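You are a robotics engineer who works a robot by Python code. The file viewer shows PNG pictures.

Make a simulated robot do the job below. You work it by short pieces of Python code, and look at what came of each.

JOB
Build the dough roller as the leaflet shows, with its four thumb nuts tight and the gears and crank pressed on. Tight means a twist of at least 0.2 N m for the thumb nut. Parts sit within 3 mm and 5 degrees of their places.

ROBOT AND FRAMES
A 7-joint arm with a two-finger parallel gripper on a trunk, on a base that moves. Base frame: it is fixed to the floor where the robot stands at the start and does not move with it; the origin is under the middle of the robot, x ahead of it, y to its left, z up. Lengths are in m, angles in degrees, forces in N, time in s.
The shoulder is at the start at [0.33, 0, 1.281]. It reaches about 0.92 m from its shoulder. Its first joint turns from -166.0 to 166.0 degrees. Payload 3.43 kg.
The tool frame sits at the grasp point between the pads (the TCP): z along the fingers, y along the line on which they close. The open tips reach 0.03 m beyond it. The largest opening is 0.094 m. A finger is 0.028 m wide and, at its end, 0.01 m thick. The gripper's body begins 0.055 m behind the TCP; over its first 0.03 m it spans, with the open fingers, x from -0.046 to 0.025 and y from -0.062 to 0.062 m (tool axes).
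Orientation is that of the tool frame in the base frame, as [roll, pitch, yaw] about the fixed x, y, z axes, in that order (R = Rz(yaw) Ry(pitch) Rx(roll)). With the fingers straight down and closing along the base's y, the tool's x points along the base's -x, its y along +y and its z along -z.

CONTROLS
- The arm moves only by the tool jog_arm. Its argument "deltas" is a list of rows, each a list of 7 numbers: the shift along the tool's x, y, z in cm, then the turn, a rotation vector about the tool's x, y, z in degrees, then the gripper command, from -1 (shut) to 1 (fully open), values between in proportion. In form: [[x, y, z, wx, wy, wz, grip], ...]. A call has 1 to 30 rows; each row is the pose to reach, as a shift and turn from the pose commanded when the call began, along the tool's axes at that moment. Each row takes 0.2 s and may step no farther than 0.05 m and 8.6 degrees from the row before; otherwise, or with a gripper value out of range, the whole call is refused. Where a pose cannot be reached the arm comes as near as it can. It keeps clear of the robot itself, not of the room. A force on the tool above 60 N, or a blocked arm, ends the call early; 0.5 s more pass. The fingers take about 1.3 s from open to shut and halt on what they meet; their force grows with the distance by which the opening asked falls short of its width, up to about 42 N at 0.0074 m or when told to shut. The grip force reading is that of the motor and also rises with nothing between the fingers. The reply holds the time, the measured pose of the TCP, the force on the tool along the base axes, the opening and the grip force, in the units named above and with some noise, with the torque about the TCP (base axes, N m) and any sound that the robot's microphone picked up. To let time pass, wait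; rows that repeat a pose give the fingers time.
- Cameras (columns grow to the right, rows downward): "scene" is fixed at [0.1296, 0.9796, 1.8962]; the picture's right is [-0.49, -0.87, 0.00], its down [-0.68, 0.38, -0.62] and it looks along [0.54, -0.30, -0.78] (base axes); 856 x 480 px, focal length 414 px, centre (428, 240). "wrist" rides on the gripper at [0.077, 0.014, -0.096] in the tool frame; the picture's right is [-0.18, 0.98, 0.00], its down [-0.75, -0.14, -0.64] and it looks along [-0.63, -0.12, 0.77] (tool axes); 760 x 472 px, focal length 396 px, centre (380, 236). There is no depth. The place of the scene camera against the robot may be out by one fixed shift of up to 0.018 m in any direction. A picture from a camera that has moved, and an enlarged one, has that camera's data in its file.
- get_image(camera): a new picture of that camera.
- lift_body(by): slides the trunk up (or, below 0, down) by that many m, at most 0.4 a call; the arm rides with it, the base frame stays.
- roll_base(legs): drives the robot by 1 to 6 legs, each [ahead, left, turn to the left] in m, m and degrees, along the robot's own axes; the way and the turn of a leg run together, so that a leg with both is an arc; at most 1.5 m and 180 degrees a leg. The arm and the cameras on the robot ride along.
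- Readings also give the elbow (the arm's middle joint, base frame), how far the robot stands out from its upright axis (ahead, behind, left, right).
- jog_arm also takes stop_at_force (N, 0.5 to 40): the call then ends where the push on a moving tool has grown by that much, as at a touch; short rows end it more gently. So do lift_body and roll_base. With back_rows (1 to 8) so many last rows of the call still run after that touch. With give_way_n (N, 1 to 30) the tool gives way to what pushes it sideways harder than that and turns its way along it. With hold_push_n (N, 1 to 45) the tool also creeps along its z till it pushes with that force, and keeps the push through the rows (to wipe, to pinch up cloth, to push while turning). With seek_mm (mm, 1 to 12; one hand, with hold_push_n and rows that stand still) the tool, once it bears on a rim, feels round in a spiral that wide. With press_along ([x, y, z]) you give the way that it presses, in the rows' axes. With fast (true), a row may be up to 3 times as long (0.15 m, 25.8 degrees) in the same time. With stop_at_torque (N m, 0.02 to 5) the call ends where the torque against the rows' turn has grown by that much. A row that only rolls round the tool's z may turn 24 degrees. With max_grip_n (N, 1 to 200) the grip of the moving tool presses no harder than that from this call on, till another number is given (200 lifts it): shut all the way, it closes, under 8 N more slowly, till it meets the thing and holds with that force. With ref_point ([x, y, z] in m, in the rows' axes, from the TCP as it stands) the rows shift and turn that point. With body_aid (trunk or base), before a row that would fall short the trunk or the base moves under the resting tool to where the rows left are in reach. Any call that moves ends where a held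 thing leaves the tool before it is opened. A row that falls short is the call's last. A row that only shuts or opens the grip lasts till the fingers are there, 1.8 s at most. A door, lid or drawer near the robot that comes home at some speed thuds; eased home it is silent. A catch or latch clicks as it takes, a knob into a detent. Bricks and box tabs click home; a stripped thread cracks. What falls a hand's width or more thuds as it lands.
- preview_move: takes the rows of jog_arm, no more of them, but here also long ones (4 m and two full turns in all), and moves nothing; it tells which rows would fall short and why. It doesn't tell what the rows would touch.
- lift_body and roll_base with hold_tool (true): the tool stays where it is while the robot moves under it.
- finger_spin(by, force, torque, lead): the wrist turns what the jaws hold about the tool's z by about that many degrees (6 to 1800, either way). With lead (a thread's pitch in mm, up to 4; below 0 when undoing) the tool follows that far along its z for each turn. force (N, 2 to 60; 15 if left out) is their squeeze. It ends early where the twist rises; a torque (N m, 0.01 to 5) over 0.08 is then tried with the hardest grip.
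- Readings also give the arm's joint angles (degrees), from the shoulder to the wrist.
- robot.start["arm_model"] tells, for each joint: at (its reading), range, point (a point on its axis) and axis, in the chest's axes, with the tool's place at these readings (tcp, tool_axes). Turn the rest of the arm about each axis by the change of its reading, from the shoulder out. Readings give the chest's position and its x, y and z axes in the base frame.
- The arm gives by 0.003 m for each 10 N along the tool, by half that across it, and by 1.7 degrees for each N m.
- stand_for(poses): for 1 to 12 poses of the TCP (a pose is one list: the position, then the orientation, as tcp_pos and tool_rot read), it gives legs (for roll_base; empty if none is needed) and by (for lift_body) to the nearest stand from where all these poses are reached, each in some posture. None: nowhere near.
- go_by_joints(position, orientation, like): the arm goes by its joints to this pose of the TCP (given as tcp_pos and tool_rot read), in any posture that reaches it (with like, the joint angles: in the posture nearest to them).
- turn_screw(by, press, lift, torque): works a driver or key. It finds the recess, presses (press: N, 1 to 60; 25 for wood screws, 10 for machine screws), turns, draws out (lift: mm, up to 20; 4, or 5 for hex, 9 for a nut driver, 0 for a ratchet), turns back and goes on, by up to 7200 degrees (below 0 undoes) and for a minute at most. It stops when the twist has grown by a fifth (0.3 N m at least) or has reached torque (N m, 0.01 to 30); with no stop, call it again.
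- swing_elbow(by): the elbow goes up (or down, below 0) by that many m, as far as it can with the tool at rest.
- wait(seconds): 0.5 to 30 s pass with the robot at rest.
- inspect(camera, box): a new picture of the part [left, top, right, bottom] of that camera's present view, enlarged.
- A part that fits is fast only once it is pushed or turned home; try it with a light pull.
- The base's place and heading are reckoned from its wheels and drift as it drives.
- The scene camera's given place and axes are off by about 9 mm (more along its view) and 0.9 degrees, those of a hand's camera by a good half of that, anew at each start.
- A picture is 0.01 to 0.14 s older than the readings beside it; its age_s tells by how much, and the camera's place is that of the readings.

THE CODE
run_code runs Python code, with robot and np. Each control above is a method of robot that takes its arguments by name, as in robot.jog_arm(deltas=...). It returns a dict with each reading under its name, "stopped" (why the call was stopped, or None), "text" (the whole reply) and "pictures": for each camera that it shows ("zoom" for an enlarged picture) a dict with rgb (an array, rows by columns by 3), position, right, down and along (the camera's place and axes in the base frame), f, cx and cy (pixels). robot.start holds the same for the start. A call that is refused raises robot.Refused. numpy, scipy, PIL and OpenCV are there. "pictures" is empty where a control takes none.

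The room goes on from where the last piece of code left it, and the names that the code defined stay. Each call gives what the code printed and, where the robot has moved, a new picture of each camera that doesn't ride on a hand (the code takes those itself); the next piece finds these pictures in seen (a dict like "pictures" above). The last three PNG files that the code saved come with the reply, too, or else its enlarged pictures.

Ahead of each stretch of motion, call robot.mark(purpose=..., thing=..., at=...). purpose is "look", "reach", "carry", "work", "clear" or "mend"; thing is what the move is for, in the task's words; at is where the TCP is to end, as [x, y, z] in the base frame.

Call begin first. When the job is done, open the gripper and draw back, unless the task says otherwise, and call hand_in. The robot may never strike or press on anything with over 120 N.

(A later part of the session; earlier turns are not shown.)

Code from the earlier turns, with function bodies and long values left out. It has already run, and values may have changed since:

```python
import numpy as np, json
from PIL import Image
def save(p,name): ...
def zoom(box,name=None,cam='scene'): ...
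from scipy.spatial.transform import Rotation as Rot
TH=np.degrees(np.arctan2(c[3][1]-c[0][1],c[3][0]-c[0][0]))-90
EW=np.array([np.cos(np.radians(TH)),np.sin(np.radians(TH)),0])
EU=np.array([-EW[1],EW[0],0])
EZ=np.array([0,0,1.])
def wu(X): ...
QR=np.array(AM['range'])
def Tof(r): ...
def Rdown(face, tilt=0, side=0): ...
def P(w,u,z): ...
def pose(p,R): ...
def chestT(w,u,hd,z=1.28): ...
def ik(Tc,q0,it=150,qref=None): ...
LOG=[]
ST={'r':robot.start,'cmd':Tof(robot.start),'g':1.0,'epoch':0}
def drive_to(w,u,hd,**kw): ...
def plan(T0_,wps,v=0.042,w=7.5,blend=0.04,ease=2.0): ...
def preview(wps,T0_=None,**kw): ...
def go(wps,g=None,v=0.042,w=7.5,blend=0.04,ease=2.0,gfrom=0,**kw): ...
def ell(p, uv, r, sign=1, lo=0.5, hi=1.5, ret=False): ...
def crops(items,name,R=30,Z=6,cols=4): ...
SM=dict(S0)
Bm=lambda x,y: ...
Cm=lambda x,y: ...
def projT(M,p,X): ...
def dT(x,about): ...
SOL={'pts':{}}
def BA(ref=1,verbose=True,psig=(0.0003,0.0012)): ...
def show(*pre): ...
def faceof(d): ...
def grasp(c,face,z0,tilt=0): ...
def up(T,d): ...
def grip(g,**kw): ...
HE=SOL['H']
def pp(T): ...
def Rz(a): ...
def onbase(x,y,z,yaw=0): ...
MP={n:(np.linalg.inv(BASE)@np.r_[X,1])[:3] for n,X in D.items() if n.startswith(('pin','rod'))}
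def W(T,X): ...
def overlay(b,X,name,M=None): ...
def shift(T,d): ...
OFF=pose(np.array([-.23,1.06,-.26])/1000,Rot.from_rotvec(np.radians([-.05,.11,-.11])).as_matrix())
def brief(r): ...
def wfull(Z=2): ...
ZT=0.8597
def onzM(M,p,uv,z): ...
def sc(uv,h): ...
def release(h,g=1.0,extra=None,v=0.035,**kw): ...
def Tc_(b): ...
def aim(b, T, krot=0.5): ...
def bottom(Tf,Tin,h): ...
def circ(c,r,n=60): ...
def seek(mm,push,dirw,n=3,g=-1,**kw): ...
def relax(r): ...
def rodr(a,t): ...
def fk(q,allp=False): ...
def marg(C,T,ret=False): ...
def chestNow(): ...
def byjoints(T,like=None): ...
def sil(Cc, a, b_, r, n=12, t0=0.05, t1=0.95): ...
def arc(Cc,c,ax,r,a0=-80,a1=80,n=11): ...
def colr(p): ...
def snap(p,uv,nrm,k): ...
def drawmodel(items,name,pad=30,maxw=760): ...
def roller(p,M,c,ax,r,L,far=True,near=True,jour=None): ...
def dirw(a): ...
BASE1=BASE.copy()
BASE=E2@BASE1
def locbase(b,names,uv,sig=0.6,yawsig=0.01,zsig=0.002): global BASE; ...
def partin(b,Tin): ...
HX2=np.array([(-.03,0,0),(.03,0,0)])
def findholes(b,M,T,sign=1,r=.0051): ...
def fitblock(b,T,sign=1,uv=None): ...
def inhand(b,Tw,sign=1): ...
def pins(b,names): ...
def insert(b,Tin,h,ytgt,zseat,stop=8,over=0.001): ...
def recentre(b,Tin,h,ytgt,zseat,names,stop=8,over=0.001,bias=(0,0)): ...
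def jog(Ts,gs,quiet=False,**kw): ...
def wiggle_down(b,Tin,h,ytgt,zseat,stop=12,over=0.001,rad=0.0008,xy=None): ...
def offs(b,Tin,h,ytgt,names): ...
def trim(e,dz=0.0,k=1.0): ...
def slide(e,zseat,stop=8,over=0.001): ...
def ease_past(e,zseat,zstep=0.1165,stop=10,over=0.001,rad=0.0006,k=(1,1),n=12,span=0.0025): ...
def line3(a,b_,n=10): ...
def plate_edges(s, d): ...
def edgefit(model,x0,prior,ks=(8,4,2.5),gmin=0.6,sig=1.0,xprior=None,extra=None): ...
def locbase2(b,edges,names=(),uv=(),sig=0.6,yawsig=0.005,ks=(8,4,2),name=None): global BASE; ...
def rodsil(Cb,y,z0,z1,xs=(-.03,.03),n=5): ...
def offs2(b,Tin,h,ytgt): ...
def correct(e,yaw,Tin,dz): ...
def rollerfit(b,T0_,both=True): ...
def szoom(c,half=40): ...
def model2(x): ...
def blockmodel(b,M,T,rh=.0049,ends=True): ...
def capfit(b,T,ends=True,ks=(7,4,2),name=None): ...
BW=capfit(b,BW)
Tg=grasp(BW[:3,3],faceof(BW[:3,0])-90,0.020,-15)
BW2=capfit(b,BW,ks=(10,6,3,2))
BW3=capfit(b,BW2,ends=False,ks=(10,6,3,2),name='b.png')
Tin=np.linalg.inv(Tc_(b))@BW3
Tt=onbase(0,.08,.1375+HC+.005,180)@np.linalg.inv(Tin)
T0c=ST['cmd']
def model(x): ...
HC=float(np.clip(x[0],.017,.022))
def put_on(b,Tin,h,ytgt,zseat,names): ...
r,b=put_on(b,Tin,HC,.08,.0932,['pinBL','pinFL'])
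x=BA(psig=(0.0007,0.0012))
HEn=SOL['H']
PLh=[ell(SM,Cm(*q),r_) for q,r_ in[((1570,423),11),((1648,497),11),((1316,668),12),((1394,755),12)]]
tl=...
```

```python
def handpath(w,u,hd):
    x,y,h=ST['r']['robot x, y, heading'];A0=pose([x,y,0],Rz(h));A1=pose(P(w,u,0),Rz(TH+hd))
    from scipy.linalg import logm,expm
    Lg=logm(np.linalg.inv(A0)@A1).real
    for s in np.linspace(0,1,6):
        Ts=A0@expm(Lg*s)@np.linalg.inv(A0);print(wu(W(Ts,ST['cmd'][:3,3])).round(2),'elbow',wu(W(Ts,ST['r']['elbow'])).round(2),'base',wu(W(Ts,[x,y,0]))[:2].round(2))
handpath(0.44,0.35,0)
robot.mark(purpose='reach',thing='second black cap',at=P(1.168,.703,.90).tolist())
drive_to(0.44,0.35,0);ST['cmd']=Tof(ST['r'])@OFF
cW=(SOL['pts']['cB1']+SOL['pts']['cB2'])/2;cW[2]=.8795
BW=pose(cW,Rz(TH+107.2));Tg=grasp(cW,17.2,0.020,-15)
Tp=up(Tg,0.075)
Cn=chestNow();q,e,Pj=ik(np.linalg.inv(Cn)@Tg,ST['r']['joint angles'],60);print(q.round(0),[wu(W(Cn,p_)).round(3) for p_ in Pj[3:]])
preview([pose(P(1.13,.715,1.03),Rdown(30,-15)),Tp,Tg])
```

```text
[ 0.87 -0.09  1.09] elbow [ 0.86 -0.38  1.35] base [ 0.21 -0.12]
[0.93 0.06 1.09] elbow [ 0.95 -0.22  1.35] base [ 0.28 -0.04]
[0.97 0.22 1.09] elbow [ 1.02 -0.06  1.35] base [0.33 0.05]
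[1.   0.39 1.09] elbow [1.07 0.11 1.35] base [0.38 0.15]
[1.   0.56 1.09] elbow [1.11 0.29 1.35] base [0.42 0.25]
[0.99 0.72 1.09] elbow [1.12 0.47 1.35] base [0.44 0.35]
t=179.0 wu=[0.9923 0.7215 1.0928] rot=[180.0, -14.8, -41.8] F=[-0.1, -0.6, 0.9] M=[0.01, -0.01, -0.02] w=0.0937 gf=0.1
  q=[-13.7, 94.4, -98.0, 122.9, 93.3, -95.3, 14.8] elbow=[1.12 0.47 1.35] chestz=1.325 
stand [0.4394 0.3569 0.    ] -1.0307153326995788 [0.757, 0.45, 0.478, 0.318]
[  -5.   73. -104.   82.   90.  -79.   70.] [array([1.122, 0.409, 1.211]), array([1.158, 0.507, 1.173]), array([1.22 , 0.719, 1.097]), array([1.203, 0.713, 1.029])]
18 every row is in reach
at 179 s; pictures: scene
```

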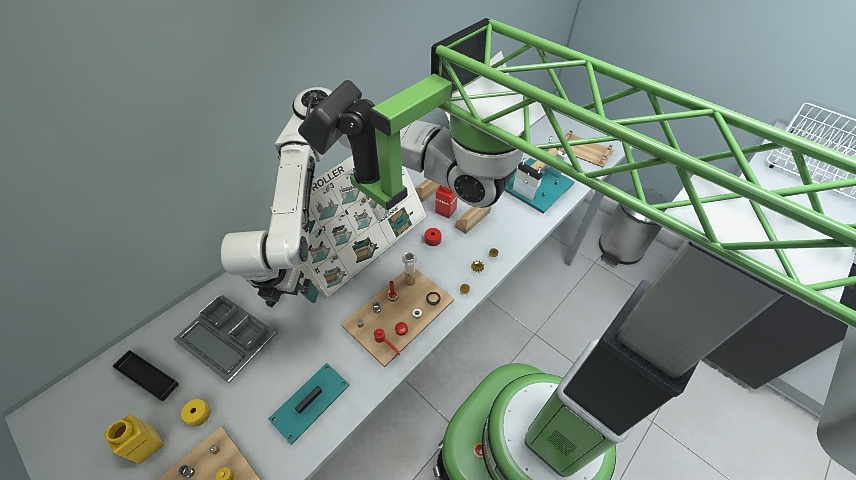

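```python
def quadpts(a,b_,c,d,n=28): return np.array([(a*(1-s)+b_*s)*(1-t)+(d*(1-s)+c*s)*t for s in np.linspace(0,1,n) for t in np.linspace(0,1,n)])
def boxpts(lo,hi,st=0.008):
    g=[np.linspace(l,h,max(2,int((h-l)/st)+1)) for l,h in zip(lo,hi)];G=np.stack(np.meshgrid(*g,indexing='ij'),-1)
    m=np.zeros(G.shape[:3],bool);m[[0,-1]]=1;m[:,[0,-1]]=1;m[:,:,[0,-1]]=1;return G[m]
def wupts(X): return X[:,:1]*EW+X[:,1:2]*EU+X[:,2:]*EZ
ENV={'leafD':quadpts(P(1.052,.619,.86),P(1.058,.197,.86),P(1.21,.199,1.123),P(1.2,.621,1.126),45),
'strutD':quadpts(P(1.24,.53,.86),P(1.242,.284,.86),P(1.19,.284,1.08),P(1.19,.53,1.08)),
'leafS':quadpts(P(1.05,-.047,.86),P(1.118,-.46,.86),P(1.268,-.437,1.123),P(1.2,-.024,1.123),45),
'ketchup':wupts(boxpts([.997,.095,.86],[1.062,.163,.985])),'rampA':wupts(boxpts([.914,.034,.86],[.96,.166,.925])),'rampB':wupts(boxpts([1.113,.028,.86],[1.162,.16,.925])),
'tray':wupts(boxpts([1.085,.775,.86],[1.30,.99,.915])),'pumpparts':wupts(boxpts([.78,.39,.86],[.95,.66,.99]))}
WALLW=1.338
HAND=[([-.05,-.062,-.115],[.027,.062,-.055]),([.06,-.002,-.118],[.10,.038,-.078])]
def segd(X,a,b_): t=np.clip((X-a)@(b_-a)/((b_-a)@(b_-a)),0,1);return np.linalg.norm(X-a-np.outer(t,b_-a),axis=1)
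def caps(C,q):
    T,Pj,Aj=fk(q,True);Pw=W(C,Pj);Aw=Aj@C[:3,:3].T;Tw=C@T;fe=Pw[5]-Aw[5]*0.0646
    return Tw,{'upper':(Pw[1],Pw[3],.062),'elbow':(Pw[3],Pw[4],.058),'fore':(Pw[4],fe,.046),'j6':(fe-Aw[5]*.0,Pw[5],.046),'wrist':(Pw[5]-Tw[:3,2]*.055,Pw[5]+Tw[:3,2]*.07,.044)}
def clear(C,q,width=.094,env=None,skip=(),top=3):
    Tw,cp=caps(C,q);res=[];env=ENV if env is None else env
    boxes=HAND+[([-.014,s*width/2 if s>0 else -width/2-.016,-.055],[.014,width/2+.016 if s>0 else -width/2,.03]) for s in(1,-1)]
    for k,X in env.items():
        if k in skip: continue
        for n,(a,b_,r) in cp.items(): res.append((segd(X,a,b_).min()-r,n,k))
        Xt=(X-Tw[:3,3])@Tw[:3,:3]
        for n,(lo,hi) in zip(('body','cam','finger','finger'),boxes): res.append((np.linalg.norm(np.maximum(0,np.maximum(lo-Xt,Xt-hi)),axis=1).min(),n,k))
    for n,(a,b_,r) in cp.items(): res+=[(WALLW-max(a@EW,b_@EW)-r,n,'wall'),(min(a[2],b_[2])-r-ZT,n,'table')]
    for n,(lo,hi) in zip(('body','cam','finger','finger'),boxes):
        Cn_=W(Tw,np.array([[x_,y_,z_] for x_ in(lo[0],hi[0]) for y_ in(lo[1],hi[1]) for z_ in(lo[2],hi[2])]));res.append((WALLW-(Cn_@EW).max(),n,'wall'))
        if n!='finger': res.append((Cn_[:,2].min()-ZT,n,'table'))
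    res.sort();return [(round(float(d),3),n,k) for d,n,k in res[:top]]
def ikmin(Tc,q0,it=12):
    q=np.array(q0,float)
    for i in range(it):
        T,Pj,Aj=fk(q,True);e=np.r_[Tc[:3,3]-T[:3,3],0.3*Rot.from_matrix(Tc[:3,:3]@T[:3,:3].T).as_rotvec()]
        J=np.vstack([np.cross(Aj,T[:3,3]-Pj).T,0.3*Aj.T]);q=np.clip(q+np.degrees(J.T@np.linalg.solve(J@J.T+1e-5*np.eye(6),e)),QR[:,0],QR[:,1])
    return q,np.linalg.norm(e)
def sim(wps,width=.094,q=None,C=None,T0_=None,skip=(),every=99,**kw):
    C=chestNow() if C is None else C;q=np.array(ST['r']['joint angles'] if q is None else q,float);worst=(9,)
    Ts=plan(ST['cmd'] if T0_ is None else T0_,wps,**kw)
    for i,T in enumerate(Ts):
        q,e=ikmin(np.linalg.inv(C)@T,q);c=clear(C,q,width,skip=skip)
        if c[0][0]<worst[0]: worst=c[0]+(i,)
        if i%every==every-1 or e>.002: print(i,q.round(0),round(e,3),c)
    print('rows',len(Ts),'worst',worst,'end q',q.round(0),'elbow',wu(W(C,fk(q,True)[1][3])).round(2),c);return q
for tilt in(-15,-8,-4,0):
    Tg=grasp(cW,17.2,0.020,tilt);print(tilt);sim([pose(P(1.11,.715,1.03),Rdown(30,tilt)),up(Tg,.075),Tg])
```

```text
-15
rows 18 worst (-0.001, 'fore', 'leafD', 17) end q [  -5.   76. -107.   82.   92.  -77.   70.] elbow [1.13 0.41 1.22] [(-0.001, 'fore', 'leafD'), (0.006, 'finger', 'tray'), (0.013, 'elbow', 'leafD')]
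-8
rows 18 worst (0.009, 'finger', 'tray', 15) end q [  -2.   75. -108.   90.   83.  -74.   77.] elbow [1.13 0.39 1.22] [(0.009, 'finger', 'tray'), (0.013, 'fore', 'leafD'), (0.016, 'elbow', 'leafD')]
-4
rows 18 worst (0.009, 'finger', 'tray', 15) end q [  -1.   75. -109.   94.   77.  -73.   80.] elbow [1.13 0.38 1.22] [(0.009, 'finger', 'tray'), (0.017, 'elbow', 'leafD'), (0.021, 'fore', 'leafD')]
0
rows 18 worst (0.009, 'finger', 'tray', 15) end q [   0.   74. -110.   97.   71.  -73.   84.] elbow [1.13 0.38 1.21] [(0.009, 'finger', 'tray'), (0.018, 'elbow', 'leafD'), (0.022, 'body', 'leafD')]
at 179 s; pictures: none, as the robot has not moved
```

```python
b18=LOG[18];M=SOL['Ms'][18]
print([wu(onzM(M,b18,q,z)).round(3) for q,z in[((1016,243),.868),((1000,730),.868),((1130,335),.905),((1075,702),.905),((495,695),.862),((437,138),.862)]])
ENV['tray']=np.vstack([wupts(boxpts([1.09,.785,.86],[1.30,.99,.87])),wupts(boxpts([1.10,.80,.86],[1.29,.87,.908]))])
for dz in(0.04,0.07):
  for tilt in(-8,-5):
    Tg=grasp(cW,17.2,0.020,tilt);print(dz,tilt);C=up(chestNow(),dz);sim([pose(P(1.11,.715,1.03),Rdown(30,tilt)),up(Tg,.075),Tg],C=C,T0_=up(ST['cmd'],dz))
print(ST['r']['trunk travel left (down, up)'])
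```

```text
[array([1.067, 0.774, 0.868]), array([1.235, 0.804, 0.868]), array([1.081, 0.794, 0.905]), array([1.189, 0.808, 0.905]), array([1.245, 0.618, 0.862]), array([1.053, 0.616, 0.862])]
0.04 -8
rows 18 worst (0.017, 'fore', 'leafD', 17) end q [  -4.   71. -110.   85.   80.  -72.   74.] elbow [1.12 0.4  1.23] [(0.017, 'fore', 'leafD'), (0.02, 'finger', 'tray'), (0.027, 'elbow', 'leafD')]
0.04 -5
rows 18 worst (0.018, 'body', 'leafD', 15) end q [  -3.   71. -110.   88.   76.  -71.   77.] elbow [1.12 0.39 1.23] [(0.02, 'finger', 'tray'), (0.023, 'fore', 'leafD'), (0.027, 'elbow', 'leafD')]
0.07 -8
rows 18 worst (0.02, 'body', 'leafD', 14) end q [  -5.   68. -110.   81.   79.  -70.   73.] elbow [1.11 0.41 1.25] [(0.02, 'finger', 'tray'), (0.021, 'fore', 'leafD'), (0.036, 'elbow', 'leafD')]
0.07 -5
rows 18 worst (0.018, 'body', 'leafD', 15) end q [  -4.   68. -111.   84.   74.  -69.   76.] elbow [1.11 0.4  1.24] [(0.02, 'finger', 'tray'), (0.026, 'fore', 'leafD'), (0.031, 'body', 'leafD')]
[-0.52, 0.09]
at 179 s; pictures: none, as the robot has not moved
```

```python
def lift(by,**kw):
    r=robot.lift_body(by=by,**kw);ST['r']=r;brief(r)
    if not kw.get('hold_tool'): ST['cmd']=up(ST['cmd'],by)
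    return r
lift(0.05,hold_tool=True)
Tg=grasp(cW,17.2,0.020,-5)
go([pose(P(1.11,.722,1.03),Rdown(28,-5)),up(Tg,.065)],blend=0.05)
print(clear(chestNow(),np.array(ST['r']['joint angles'])))
b=wfull();overlay(b,W(BW,HX2),'a.png',Tc_(b)@HE)
```

```text
t=180.6 wu=[0.9926 0.7209 1.0927] rot=[180.0, -14.9, -41.9] F=[-0.2, -0.3, 0.2] M=[-0.01, -0.01, 0.0] w=0.0937 gf=0.0
  q=[-14.4, 89.9, -103.8, 121.5, 86.6, -92.7, 15.0] elbow=[1.12 0.47 1.37] chestz=1.3758 
t=184.4 wu=[1.1676 0.7012 0.9646] rot=[180.0, -5.1, -145.4] F=[0.0, 0.0, -0.1] M=[-0.02, 0.01, 0.03] w=0.0937 gf=0.1
  q=[-0.1, 74.3, -105.6, 94.2, 77.9, -77.1, 79.5] elbow=[1.13 0.38 1.26] chestz=1.3736 
  off target mm [1.6 0.3 0.4] deg [-0.07  0.21 -0.13]
[(0.014, 'body', 'leafD'), (0.034, 'finger', 'leafD'), (0.038, 'wrist', 'leafD')]
pic 64 pic-cmd mm [ 1.  -2.1  1.5]
at 184 s; pictures: scene, a.png
```

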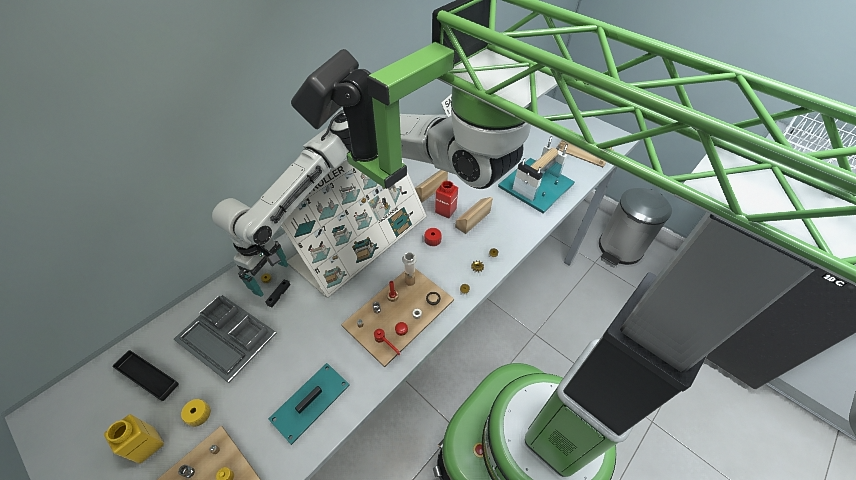

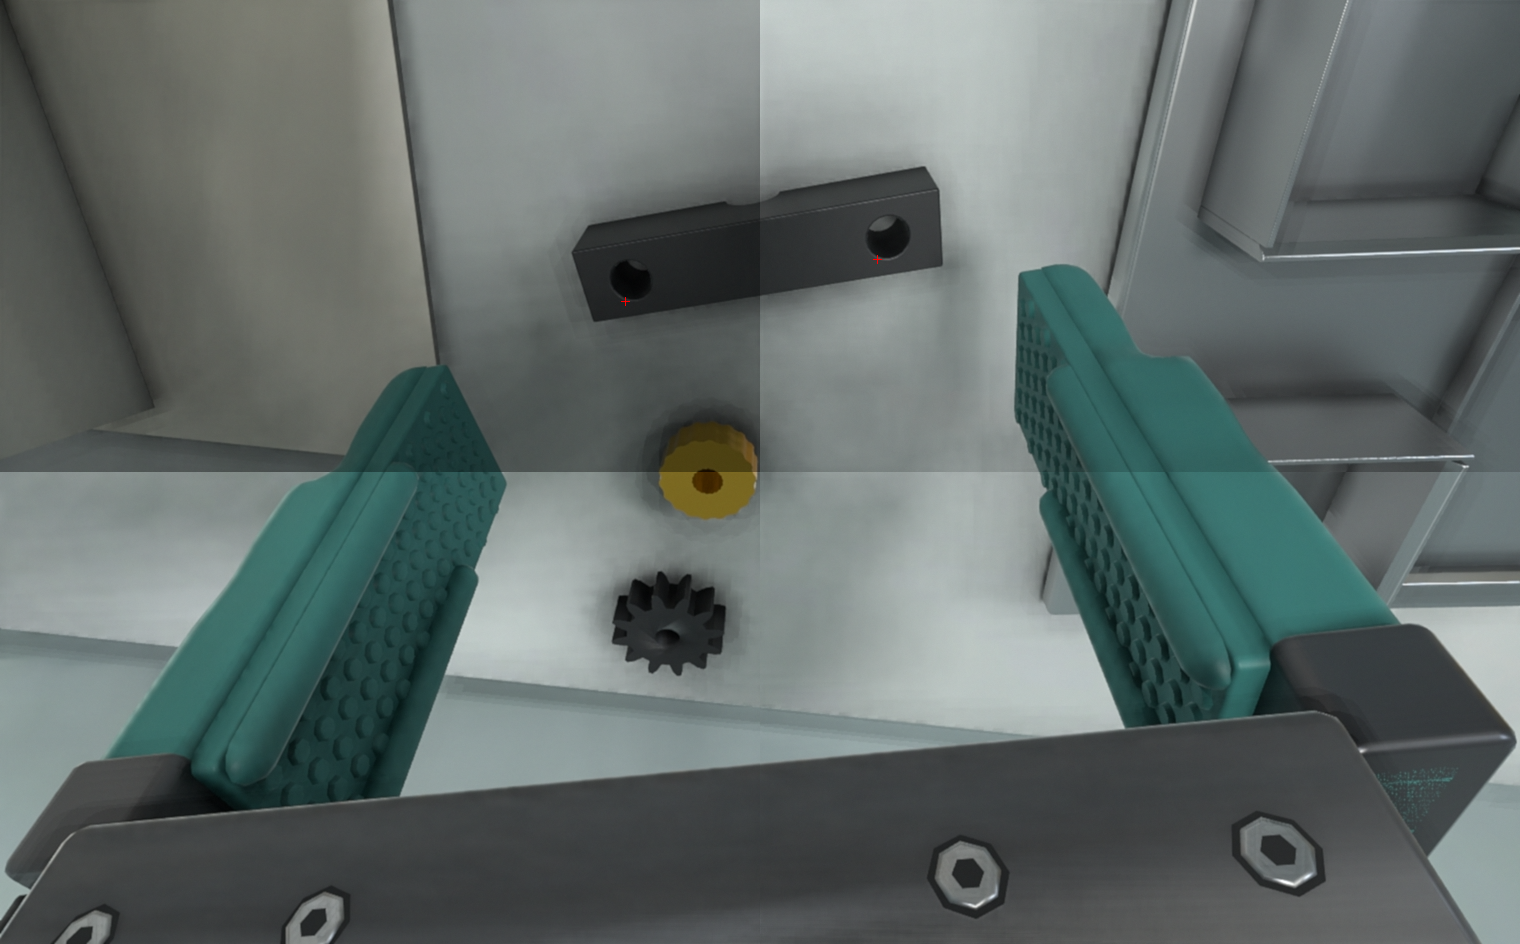

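```python
def wzoom(c,half,b):
    # c in 2x picture coordinates
    p=dict(zoom([c[0]/2-half*760/472,c[1]/2-half,c[0]/2+half*760/472,c[1]/2+half],cam='wrist'));p['T']=b['T'];p['cmd']=b['cmd'];return p
b64=b;zn64=wzoom((708,472),39.4,b);zg64=wzoom((669,623),39.4,b)
Image.fromarray(np.hstack([zn64['rgb'],np.clip(255*(zg64['rgb']/255.)**.5,0,255).astype(np.uint8)])).save('c.png')
M=Tc_(b)@HE
BW=fitblock(b,BW,uv=np.array([(630.5,279.5),(888,236.5)]));BW=capfit(b,BW,ks=(4,2))
E3=pose((BW[:3,3]-cW)*[1,1,0],np.eye(3))
Tg=grasp(BW[:3,3],faceof(BW[:3,0])-90,0.020,-5)
go([up(Tg,.03),Tg],v=0.02,blend=0.015)
b=wfull();b65=b;BW2=capfit(b,BW,ks=(10,6,3,2));zn65=wzoom(projT(Tc_(b)@HE,b,W(E3,P(1.231,.695,.875))),50,b)
assert np.linalg.norm(BW2[:3,3]-BW[:3,3])<0.003
grip(-1)
b=wfull();BW3=capfit(b,BW2,ends=False,ks=(10,6,3,2),name='b.png');Tin=np.linalg.inv(Tc_(b))@BW3;print(pp(Tin));bref=b
BASE2=BASE.copy();BASE=BASE1.copy()
Tt=onbase(0,-.08,.1375+HC+.005,0)@np.linalg.inv(Tin);print(wu(Tt[:3,3]),faceof(-Tt[:3,0]))
T0c=ST['cmd']
way=[shift(T0c,0.06*EZ+0.012*EU),pose(P(1.05,.70,1.07),Rdown(5,-5)),pose(P(1.09,.33,1.085),Rdown(-35,-5)),pose(P(.97,-.02,1.09),Rdown(-75,-5)),shift(up(Tt,0.02),BASE[:3,1]*0.05)]
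sim(way,width=.083,v=0.045,blend=[0.03,0.08,0.1,0.08]);preview(way,v=0.045,blend=[0.03,0.08,0.1,0.08])
```

```text
block [1.1587 0.7027 0.8798] 107.05 moved mm [-5.5  1.3  0.3] [ 0.1 -0.  -0.   0.   0.1]
edgefit n 62 median |res| 0.21 >2px 0
cap [1.1588 0.7027 0.8797] 107.08 moved [ 0.  -0.  -0.1] hole r 4.8
t=186.6 wu=[1.1591 0.7022 0.9005] rot=[-179.9, -5.1, -145.3] F=[-0.7, -1.3, 0.5] M=[-0.02, 0.0, 0.01] w=0.0937 gf=0.0
  q=[-2.5, 68.7, -109.0, 87.4, 73.6, -72.4, 77.6] elbow=[1.11 0.39 1.23] chestz=1.3739 
  off target mm [-1.4  0.1  1.1] deg [-0.15  0.15  0.1 ]
pic 65 pic-cmd mm [0.3 0.7 0.6]
edgefit n 60 median |res| 0.27 >2px 0
cap [1.1594 0.7025 0.8804] 107.09 moved [ 0.6 -0.2  0.6] hole r 4.74
t=187.9 wu=[1.161  0.7027 0.899 ] rot=[-179.9, -5.1, -145.3] F=[0.8, -0.2, -0.2] M=[0.03, 0.01, -0.02] w=0.0825 gf=42.2
  q=[-2.6, 68.6, -108.9, 87.1, 73.7, -72.4, 77.4] elbow=[1.11 0.4  1.23] chestz=1.3739 ['mean force: [0.03, -0.23, 0.32]']
  off target mm [ 0.5  0.6 -0.4] deg [-0.15  0.15  0.1 ]
pic 66 pic-cmd mm [ 1.7 -0.6 -0.1]
edgefit n 51 median |res| 0.28 >2px 0
cap [1.159  0.7027 0.8802] 107.18 moved [-0.4  0.2 -0.2] hole r 4.71
(array([-0.25, -0.04, 19.54]), array([174.77,   0.03,  89.99]))
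[ 0.8745 -0.2614  1.0596] -90.4366724999358
13 [  70.   85. -107.  147.   78.  -83.  114.] 0.005 [(0.036, 'finger', 'leafD'), (0.044, 'body', 'leafD'), (0.061, 'body', 'strutD')]
14 [  78.   87. -107.  147.   78.  -82.  111.] 0.006 [(0.041, 'finger', 'leafD'), (0.052, 'body', 'leafD'), (0.065, 'body', 'strutD')]
15 [  86.   88. -108.  147.   79.  -81.  108.] 0.005 [(0.052, 'finger', 'leafD'), (0.065, 'body', 'leafD'), (0.073, 'finger', 'ketchup')]
rows 28 worst (0.023, 'finger', 'tray', 0) end q [ 116.   91. -104.   91.   95.  -78.   63.] elbow [0.63 0.   1.37] [(0.217, 'finger', 'leafS'), (0.255, 'body', 'leafS'), (0.261, 'finger', 'rampA')]
28 would fall short: row 14, 15, 16, 17, 18, 19 (row 14: joint 4, 6 at its end (1 is at the shoulder); short by 0.033 m and 4.0 degrees; another posture of the arm reaches the last pose; with body_aid the robot looks for a place from which the rows are in reach)
at 188 s; pictures: scene, c.png, b.png
```

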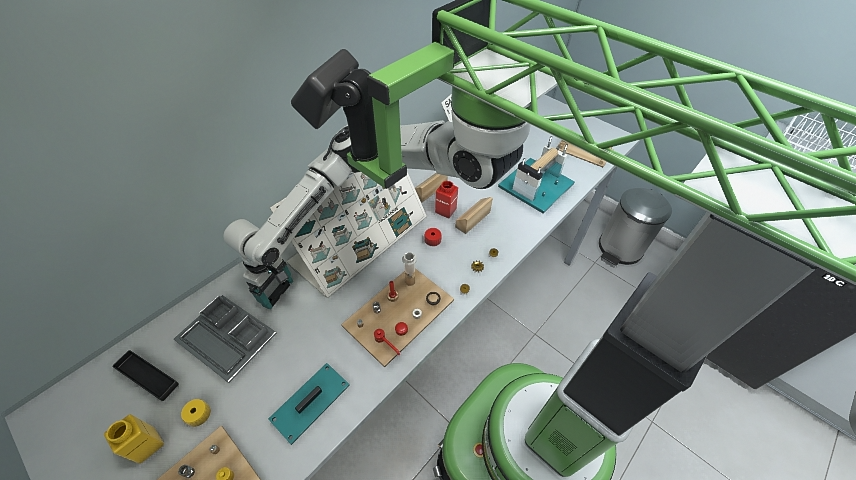

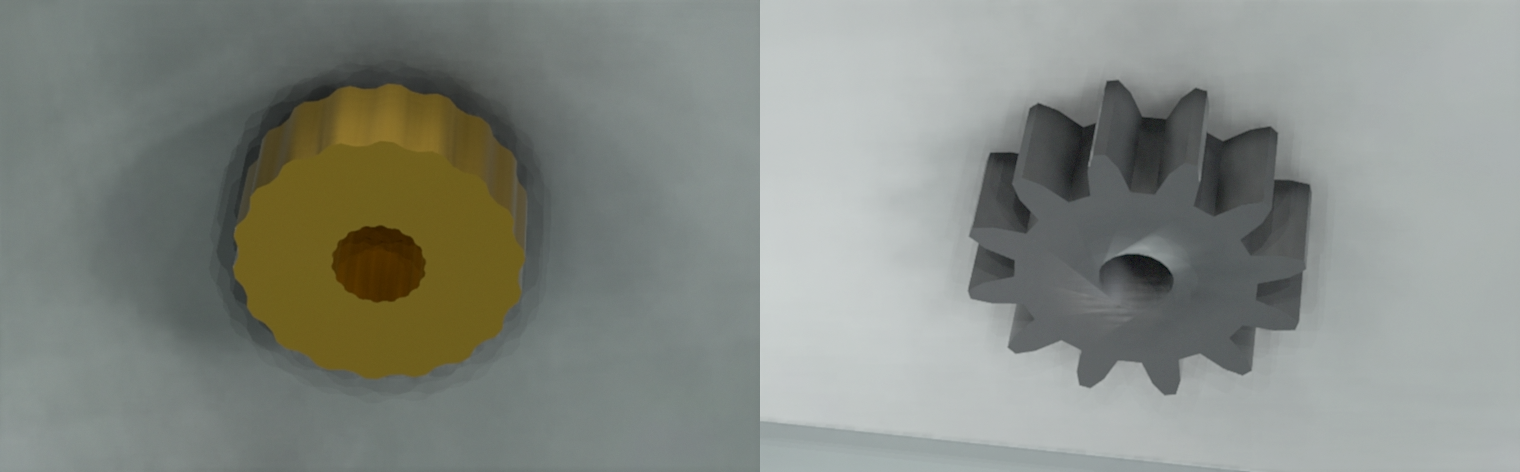

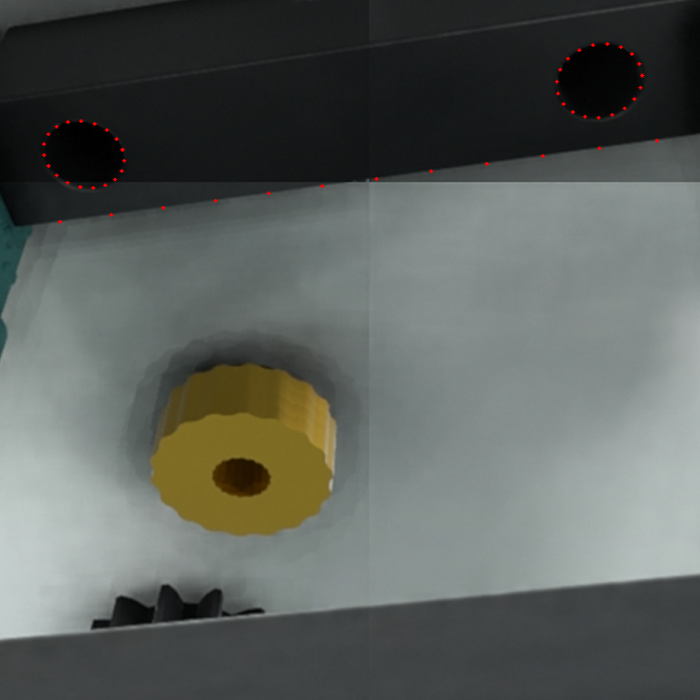

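```python
def Rlean(face,ldir,lean):
    # hand facing 'face', with the wrist displaced toward heading 'ldir' by 'lean' degrees
    return Rot.from_rotvec(np.cross(EZ,dirw(ldir))*np.radians(lean)).as_matrix()@Rdown(face)
for w_,z_,ln in[(1.08,1.09,15),(1.08,1.09,22),(1.10,1.10,15)]:
    way=[shift(T0c,0.06*EZ+0.012*EU),pose(P(1.06,.69,1.07),Rlean(5,20,8)),pose(P(w_,.35,z_),Rlean(-25,0,ln)),pose(P(.99,.02,1.09),Rlean(-70,-50,10)),shift(up(Tt,0.02),BASE[:3,1]*0.05)]
    sim(way,width=.083,v=0.045,blend=[0.03,0.08,0.1,0.08]);preview(way,v=0.045,blend=[0.03,0.08,0.1,0.08])
```

```text
rows 28 worst (0.023, 'finger', 'tray', 0) end q [ 117.   89. -102.   92.   93.  -80.   64.] elbow [0.63 0.   1.36] [(0.217, 'finger', 'leafS'), (0.255, 'body', 'leafS'), (0.261, 'finger', 'rampA')]
28 every row is in reach
rows 28 worst (0.023, 'finger', 'tray', 0) end q [ 117.   88. -101.   92.   93.  -81.   64.] elbow [0.63 0.   1.36] [(0.217, 'finger', 'leafS'), (0.255, 'body', 'leafS'), (0.261, 'finger', 'rampA')]
28 every row is in reach
rows 28 worst (0.023, 'finger', 'tray', 0) end q [ 117.   88. -101.   92.   93.  -81.   64.] elbow [0.63 0.   1.35] [(0.217, 'finger', 'leafS'), (0.255, 'body', 'leafS'), (0.261, 'finger', 'rampA')]
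28 every row is in reach
at 188 s; pictures: scene
```

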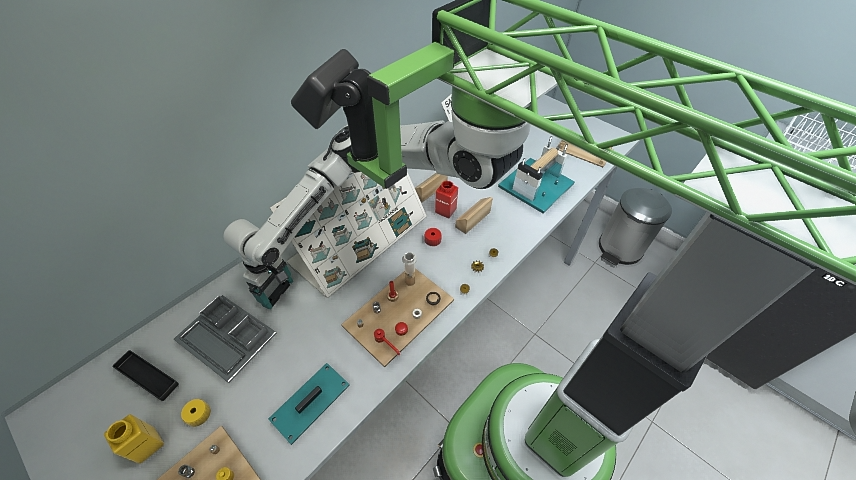

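```python
way=[shift(T0c,0.06*EZ+0.012*EU),pose(P(1.06,.69,1.07),Rlean(5,20,8)),pose(P(1.085,.35,1.095),Rlean(-25,0,17)),pose(P(.99,.02,1.09),Rlean(-70,-50,10)),shift(up(Tt,0.02),BASE[:3,1]*0.05)]
robot.mark(purpose='carry',thing='second black cap',at=up(Tt,-.049)[:3,3].tolist())
go(way,v=0.045,blend=[0.03,0.08,0.1,0.08])
b=wfull();overlay(b,W(BASE,list(MP.values())),'a.png',Tc_(b)@HE)
```

```text
t=194.0 wu=[ 0.8723 -0.2126  1.0798] rot=[-180.0, -5.1, 106.9] F=[0.7, -0.2, -0.3] M=[-0.02, 0.02, -0.01] w=0.0825 gf=41.9
  q=[116.9, 87.3, -102.8, 90.6, 91.9, -79.6, 63.2] elbow=[0.63 0.   1.36] chestz=1.3893 
  off target mm [-1.5 -1.4  0.5] deg [ 0.01 -0.09 -0.2 ]
pic 67 pic-cmd mm [-1.6 -1.6 -0.3]
at 194 s; pictures: scene, a.png
```

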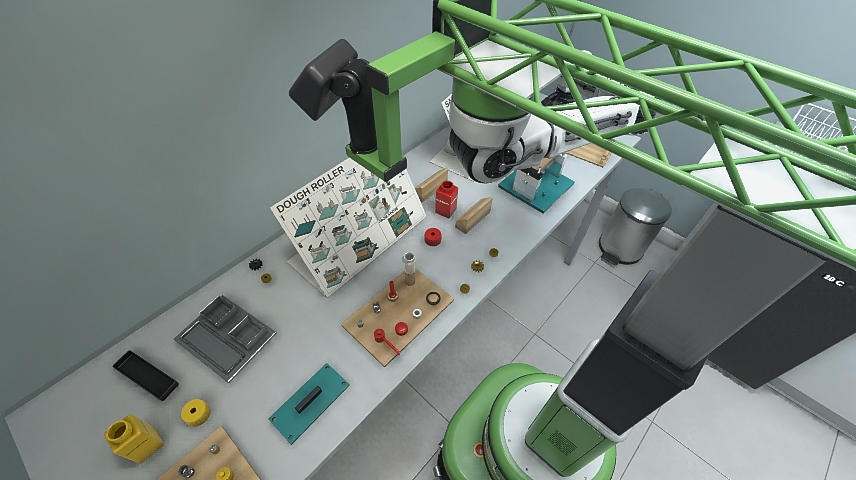

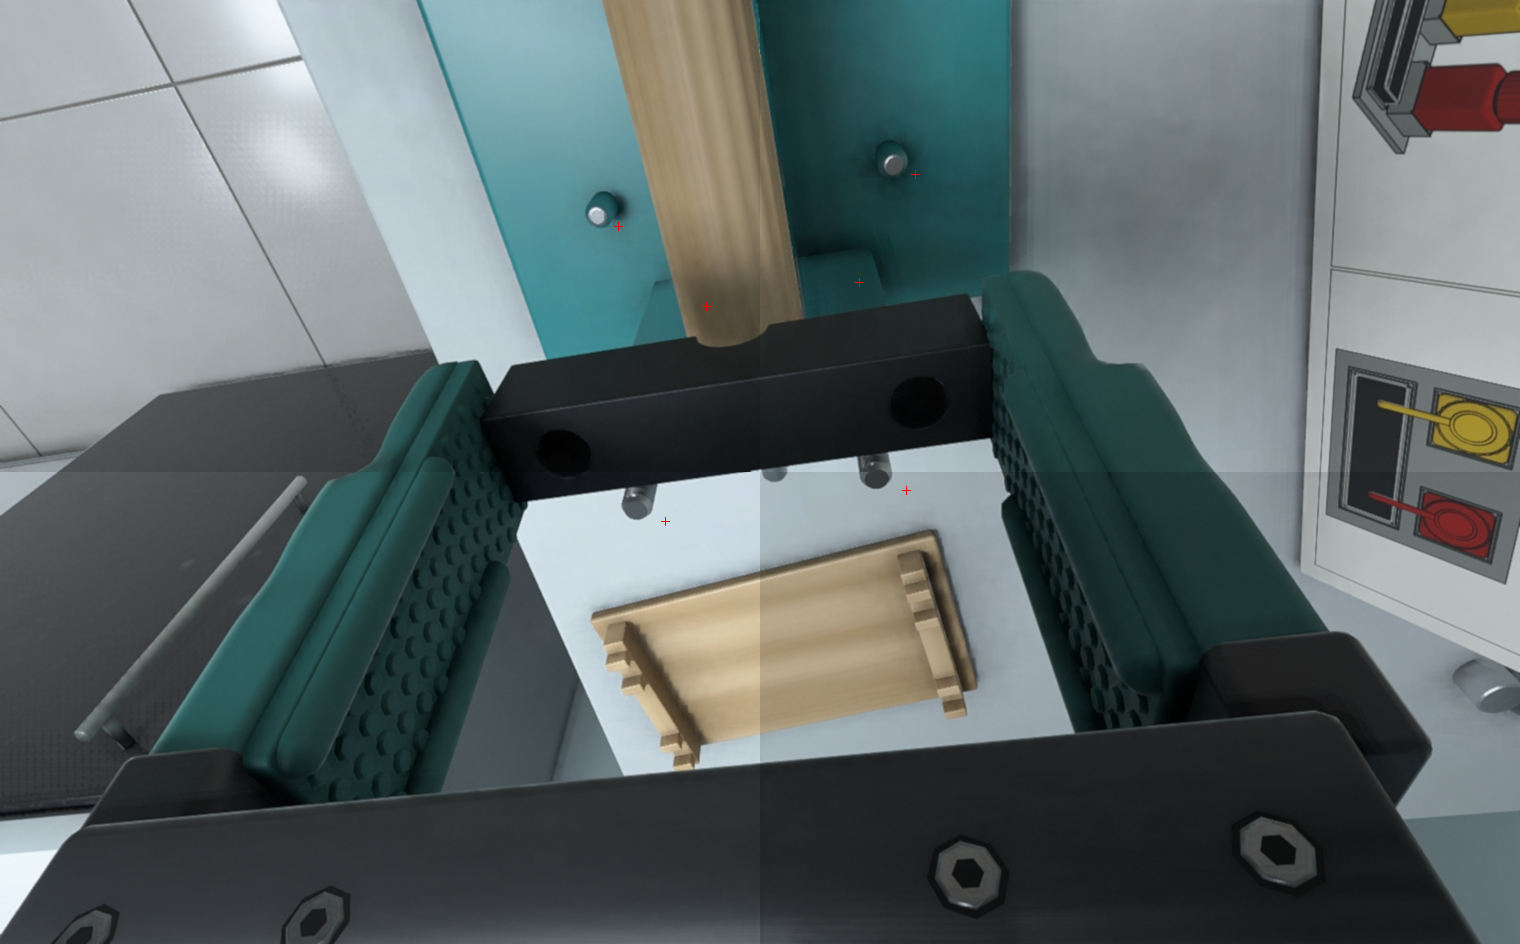

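```python
import inspect as _i
b=LOG[67]
names=['pinFR','pinBR','rodFR_t','rodBR_t']
uv0=[(597,215),(894,162),(637,506),(876,477)]
crops([(b,u) for u in uv0],'c.png')
save(b,'b.png')
```

```text
at 194 s; pictures: c.png, b.png
```

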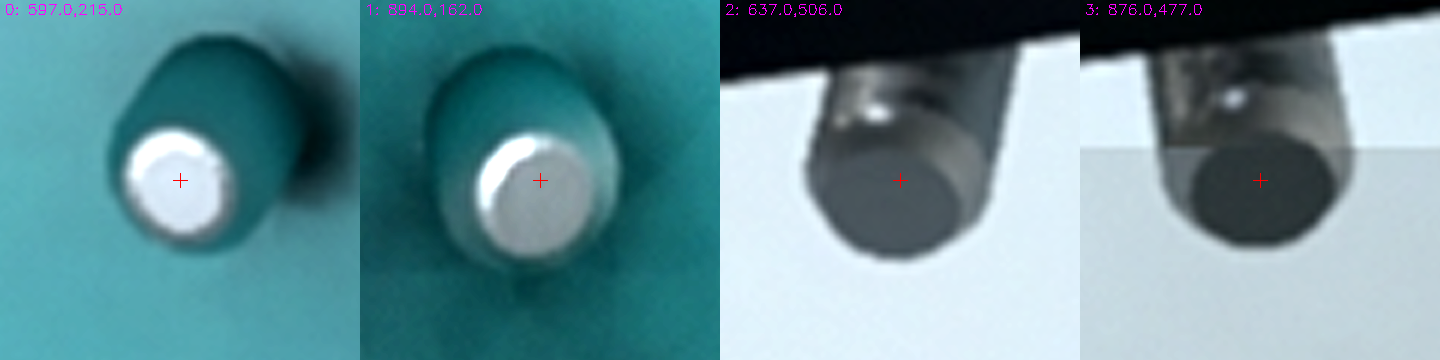

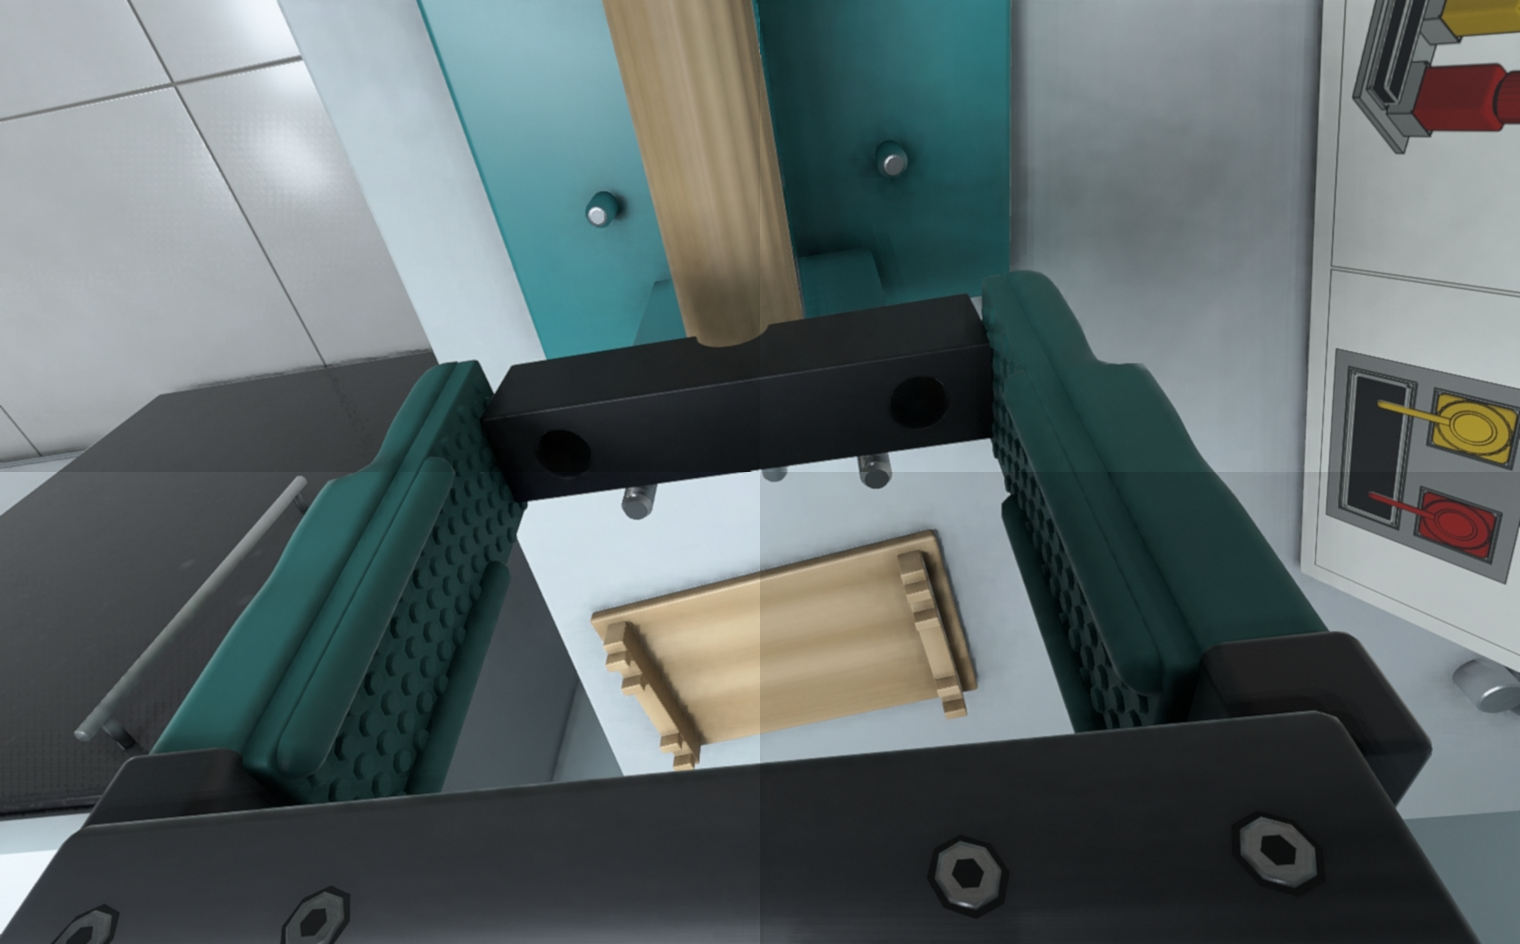

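```python
uv=[ell(b,(596.7,215.7),9.0,-1,lo=.6,hi=1.4),ell(b,(893.3,165.2),9.5,-1,lo=.6,hi=1.4),(635.6,509.8),(876.4,478.3)]
print(np.round(uv,1))
locbase(b,names,uv,yawsig=.01)
Tt=onbase(0,-.08,.1375+HC+.005,0)@np.linalg.inv(Tin)
print(wu(Tt[:3,3]),faceof(-Tt[:3,0]), wu(ST['cmd'][:3,3]),faceof(-ST['cmd'][:3,0]))
Tg=aim(b,Tt)
print(pp(np.linalg.inv(ST['cmd'])@Tg))
# predicted pins at the target
M=Tt@HE
print(projT(M,b,W(BASE,[MP[n] for n in ['pinFR','pinBR','rodFR_t','rodBR_t']])))
sim([Tg])
```

```text
[[596.5 215.1]
 [893.2 164.4]
 [635.6 509.8]
 [876.4 478.3]]
res [-0.1  1.   1.  -0.3 -0.6 -0.5 -0.1 -0.1 -0.7  0.2 -0.3 -0.5 -0.3 -0.7] base moved mm [-6.22  4.26 -0.67] yaw -0.31 -> [ 0.8689 -0.1757  0.8781] -0.73
[ 0.8679 -0.2572  1.0589] -90.74663489282759 [ 0.8749 -0.2114  1.0796] -90.43221108192145
(array([-47.48,  -6.67,  16.42]), array([ 0.01, -0.05,  0.24]))
[[559.849   79.8654]
 [912.9789  10.0337]
 [590.3039 385.5484]
 [900.0531 338.6064]]
rows 3 worst (0.213, 'finger', 'leafS', 0) end q [ 111.   85. -103.   76.   92.  -79.   54.] elbow [ 0.67 -0.01  1.35] [(0.214, 'finger', 'leafS'), (0.249, 'body', 'table'), (0.257, 'body', 'leafS')]
at 194 s; pictures: none, as the robot has not moved
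```

```python
r=go([shift(up(Tg,.012),EU*.008),Tg],v=0.025,blend=0.012)
b=wfull()
M=Tc_(b)@HE
pr=projT(M,b,W(BASE,[MP[n] for n in ['pinFR','pinBR']]));print(pr)
save(b,'b.png');crops([(b,u) for u in pr],'c.png')
```

```text
t=196.2 wu=[ 0.8664 -0.2573  1.0599] rot=[-180.0, -5.1, 107.0] F=[0.1, 0.2, -1.0] M=[-0.01, 0.01, 0.0] w=0.0825 gf=41.9
  q=[111.5, 84.3, -102.0, 75.8, 91.6, -80.0, 54.1] elbow=[ 0.66 -0.01  1.35] chestz=1.3894 
  off target mm [-0.4 -0.4  1.2] deg [ 0.07 -0.11  0.14]
pic 68 pic-cmd mm [-1.7 -0.9  0. ]
[[559.7521  80.886 ]
 [912.5694  11.9882]]
at 196 s; pictures: scene, b.png, c.png
```

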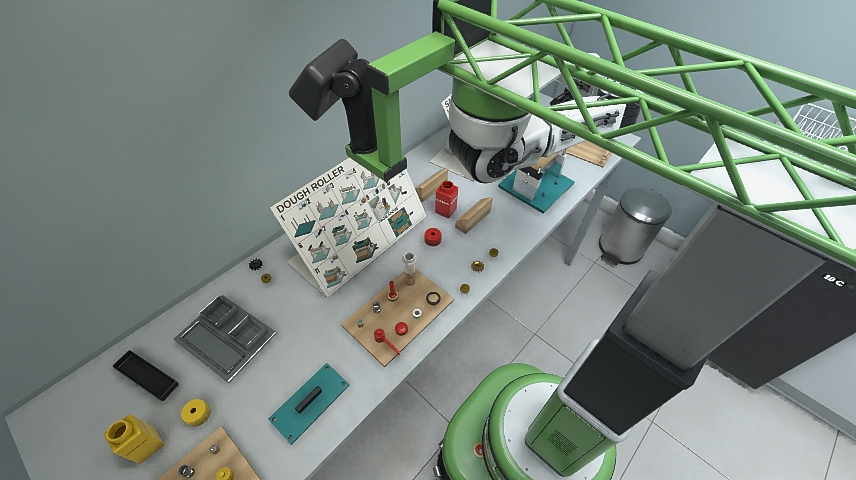

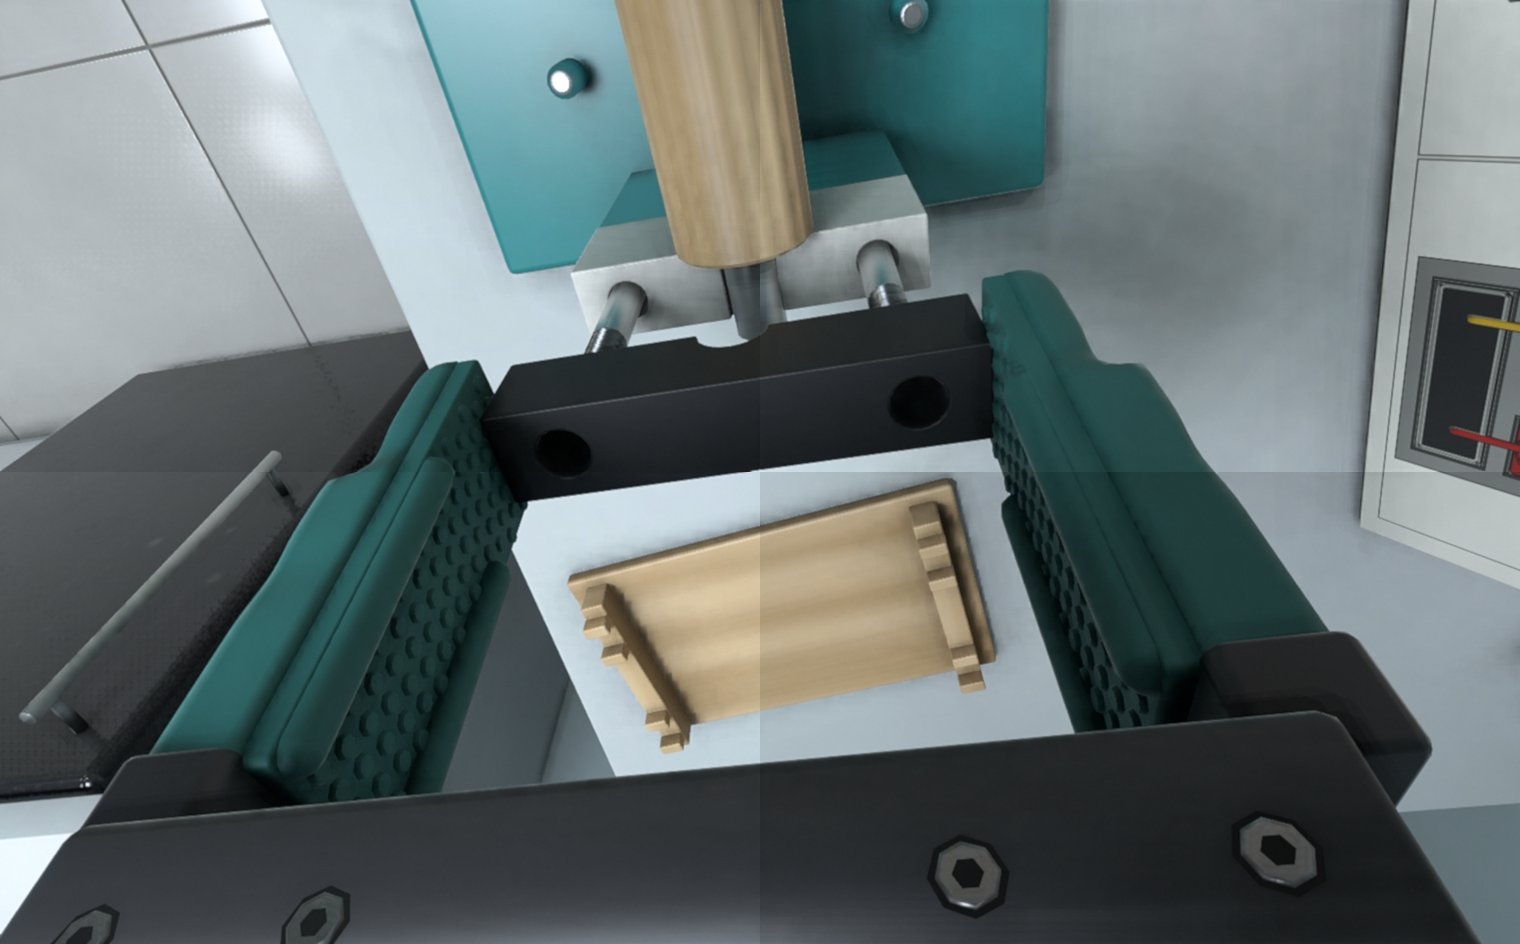

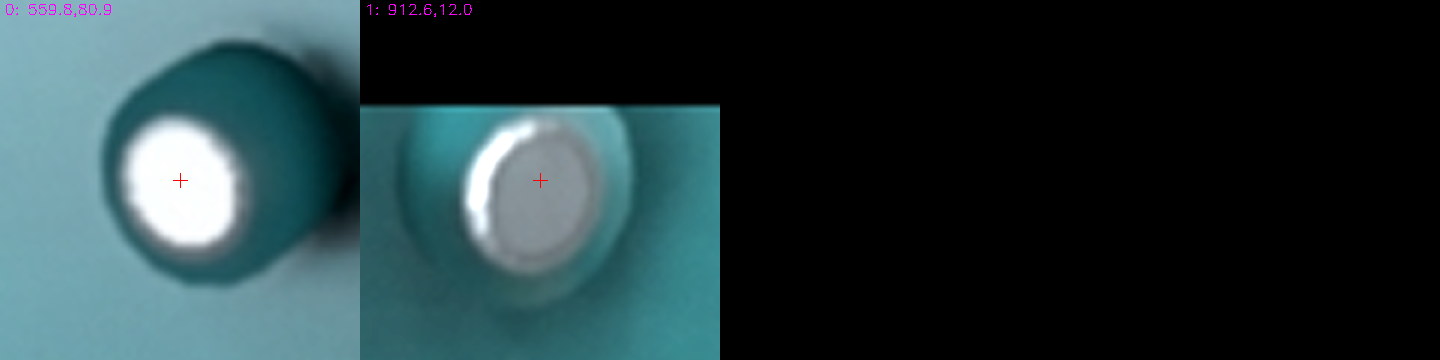

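```python
uv=[ell(b,(560,81.5),10.3,-1,lo=.6,hi=1.4),(911.3,14.6)];print(uv)
B_=BASE.copy()
locbase(b,['pinFR','pinBR'],uv,yawsig=.002);e,yaw=offs2(b,Tin,HC,-.08);print(e,yaw)
BASE=B_.copy()
locbase2(b,lambda Cb:rodsil(Cb,-.08,.100,.113),['pinFR','pinBR'],uv,yawsig=.002,ks=(4,2),name='m.png');e,yaw=offs2(b,Tin,HC,-.08);print(e,yaw)
print(projT(up(Tc_(b),-.022)@HE,b,W(BASE,[MP[n] for n in ['pinFR','pinBR']])))
```

```text
[array([559.9377,  81.3493]), (911.3, 14.6)]
res [ 0.   0.8 -0.  -0.7 -0.  -0.  -0.5 -1.  -0.   0.1] base moved mm [-0.21 -0.46 -0.93] yaw -0.12 -> [ 0.8686 -0.1761  0.8772] -0.85
bottom [[-29.59 -79.57 143.4 ]
 [ 30.41 -79.33 143.47]] [ 0.13 -0.06  0.23]
[0.0004 0.0006 0.1434] 0.23000000000000398
edgefit n 24 median |res| 0.24 >2px 0
base moved mm [-0.17 -0.54 -0.73] +- [0.23 0.16 0.68] yaw -0.05 -> [ 0.8687 -0.1762  0.8774] -0.78 [ 0.2  1.9  0.3 -0.5]
bottom [[-29.72 -79.45 143.19]
 [ 30.28 -79.28 143.28]] [ 0.13 -0.09  0.16]
[0.0003 0.0006 0.1432] 0.1599999999999966
[[542.1066  95.6039]
 [923.3223  22.1952]]
at 196 s; pictures: m.png
```

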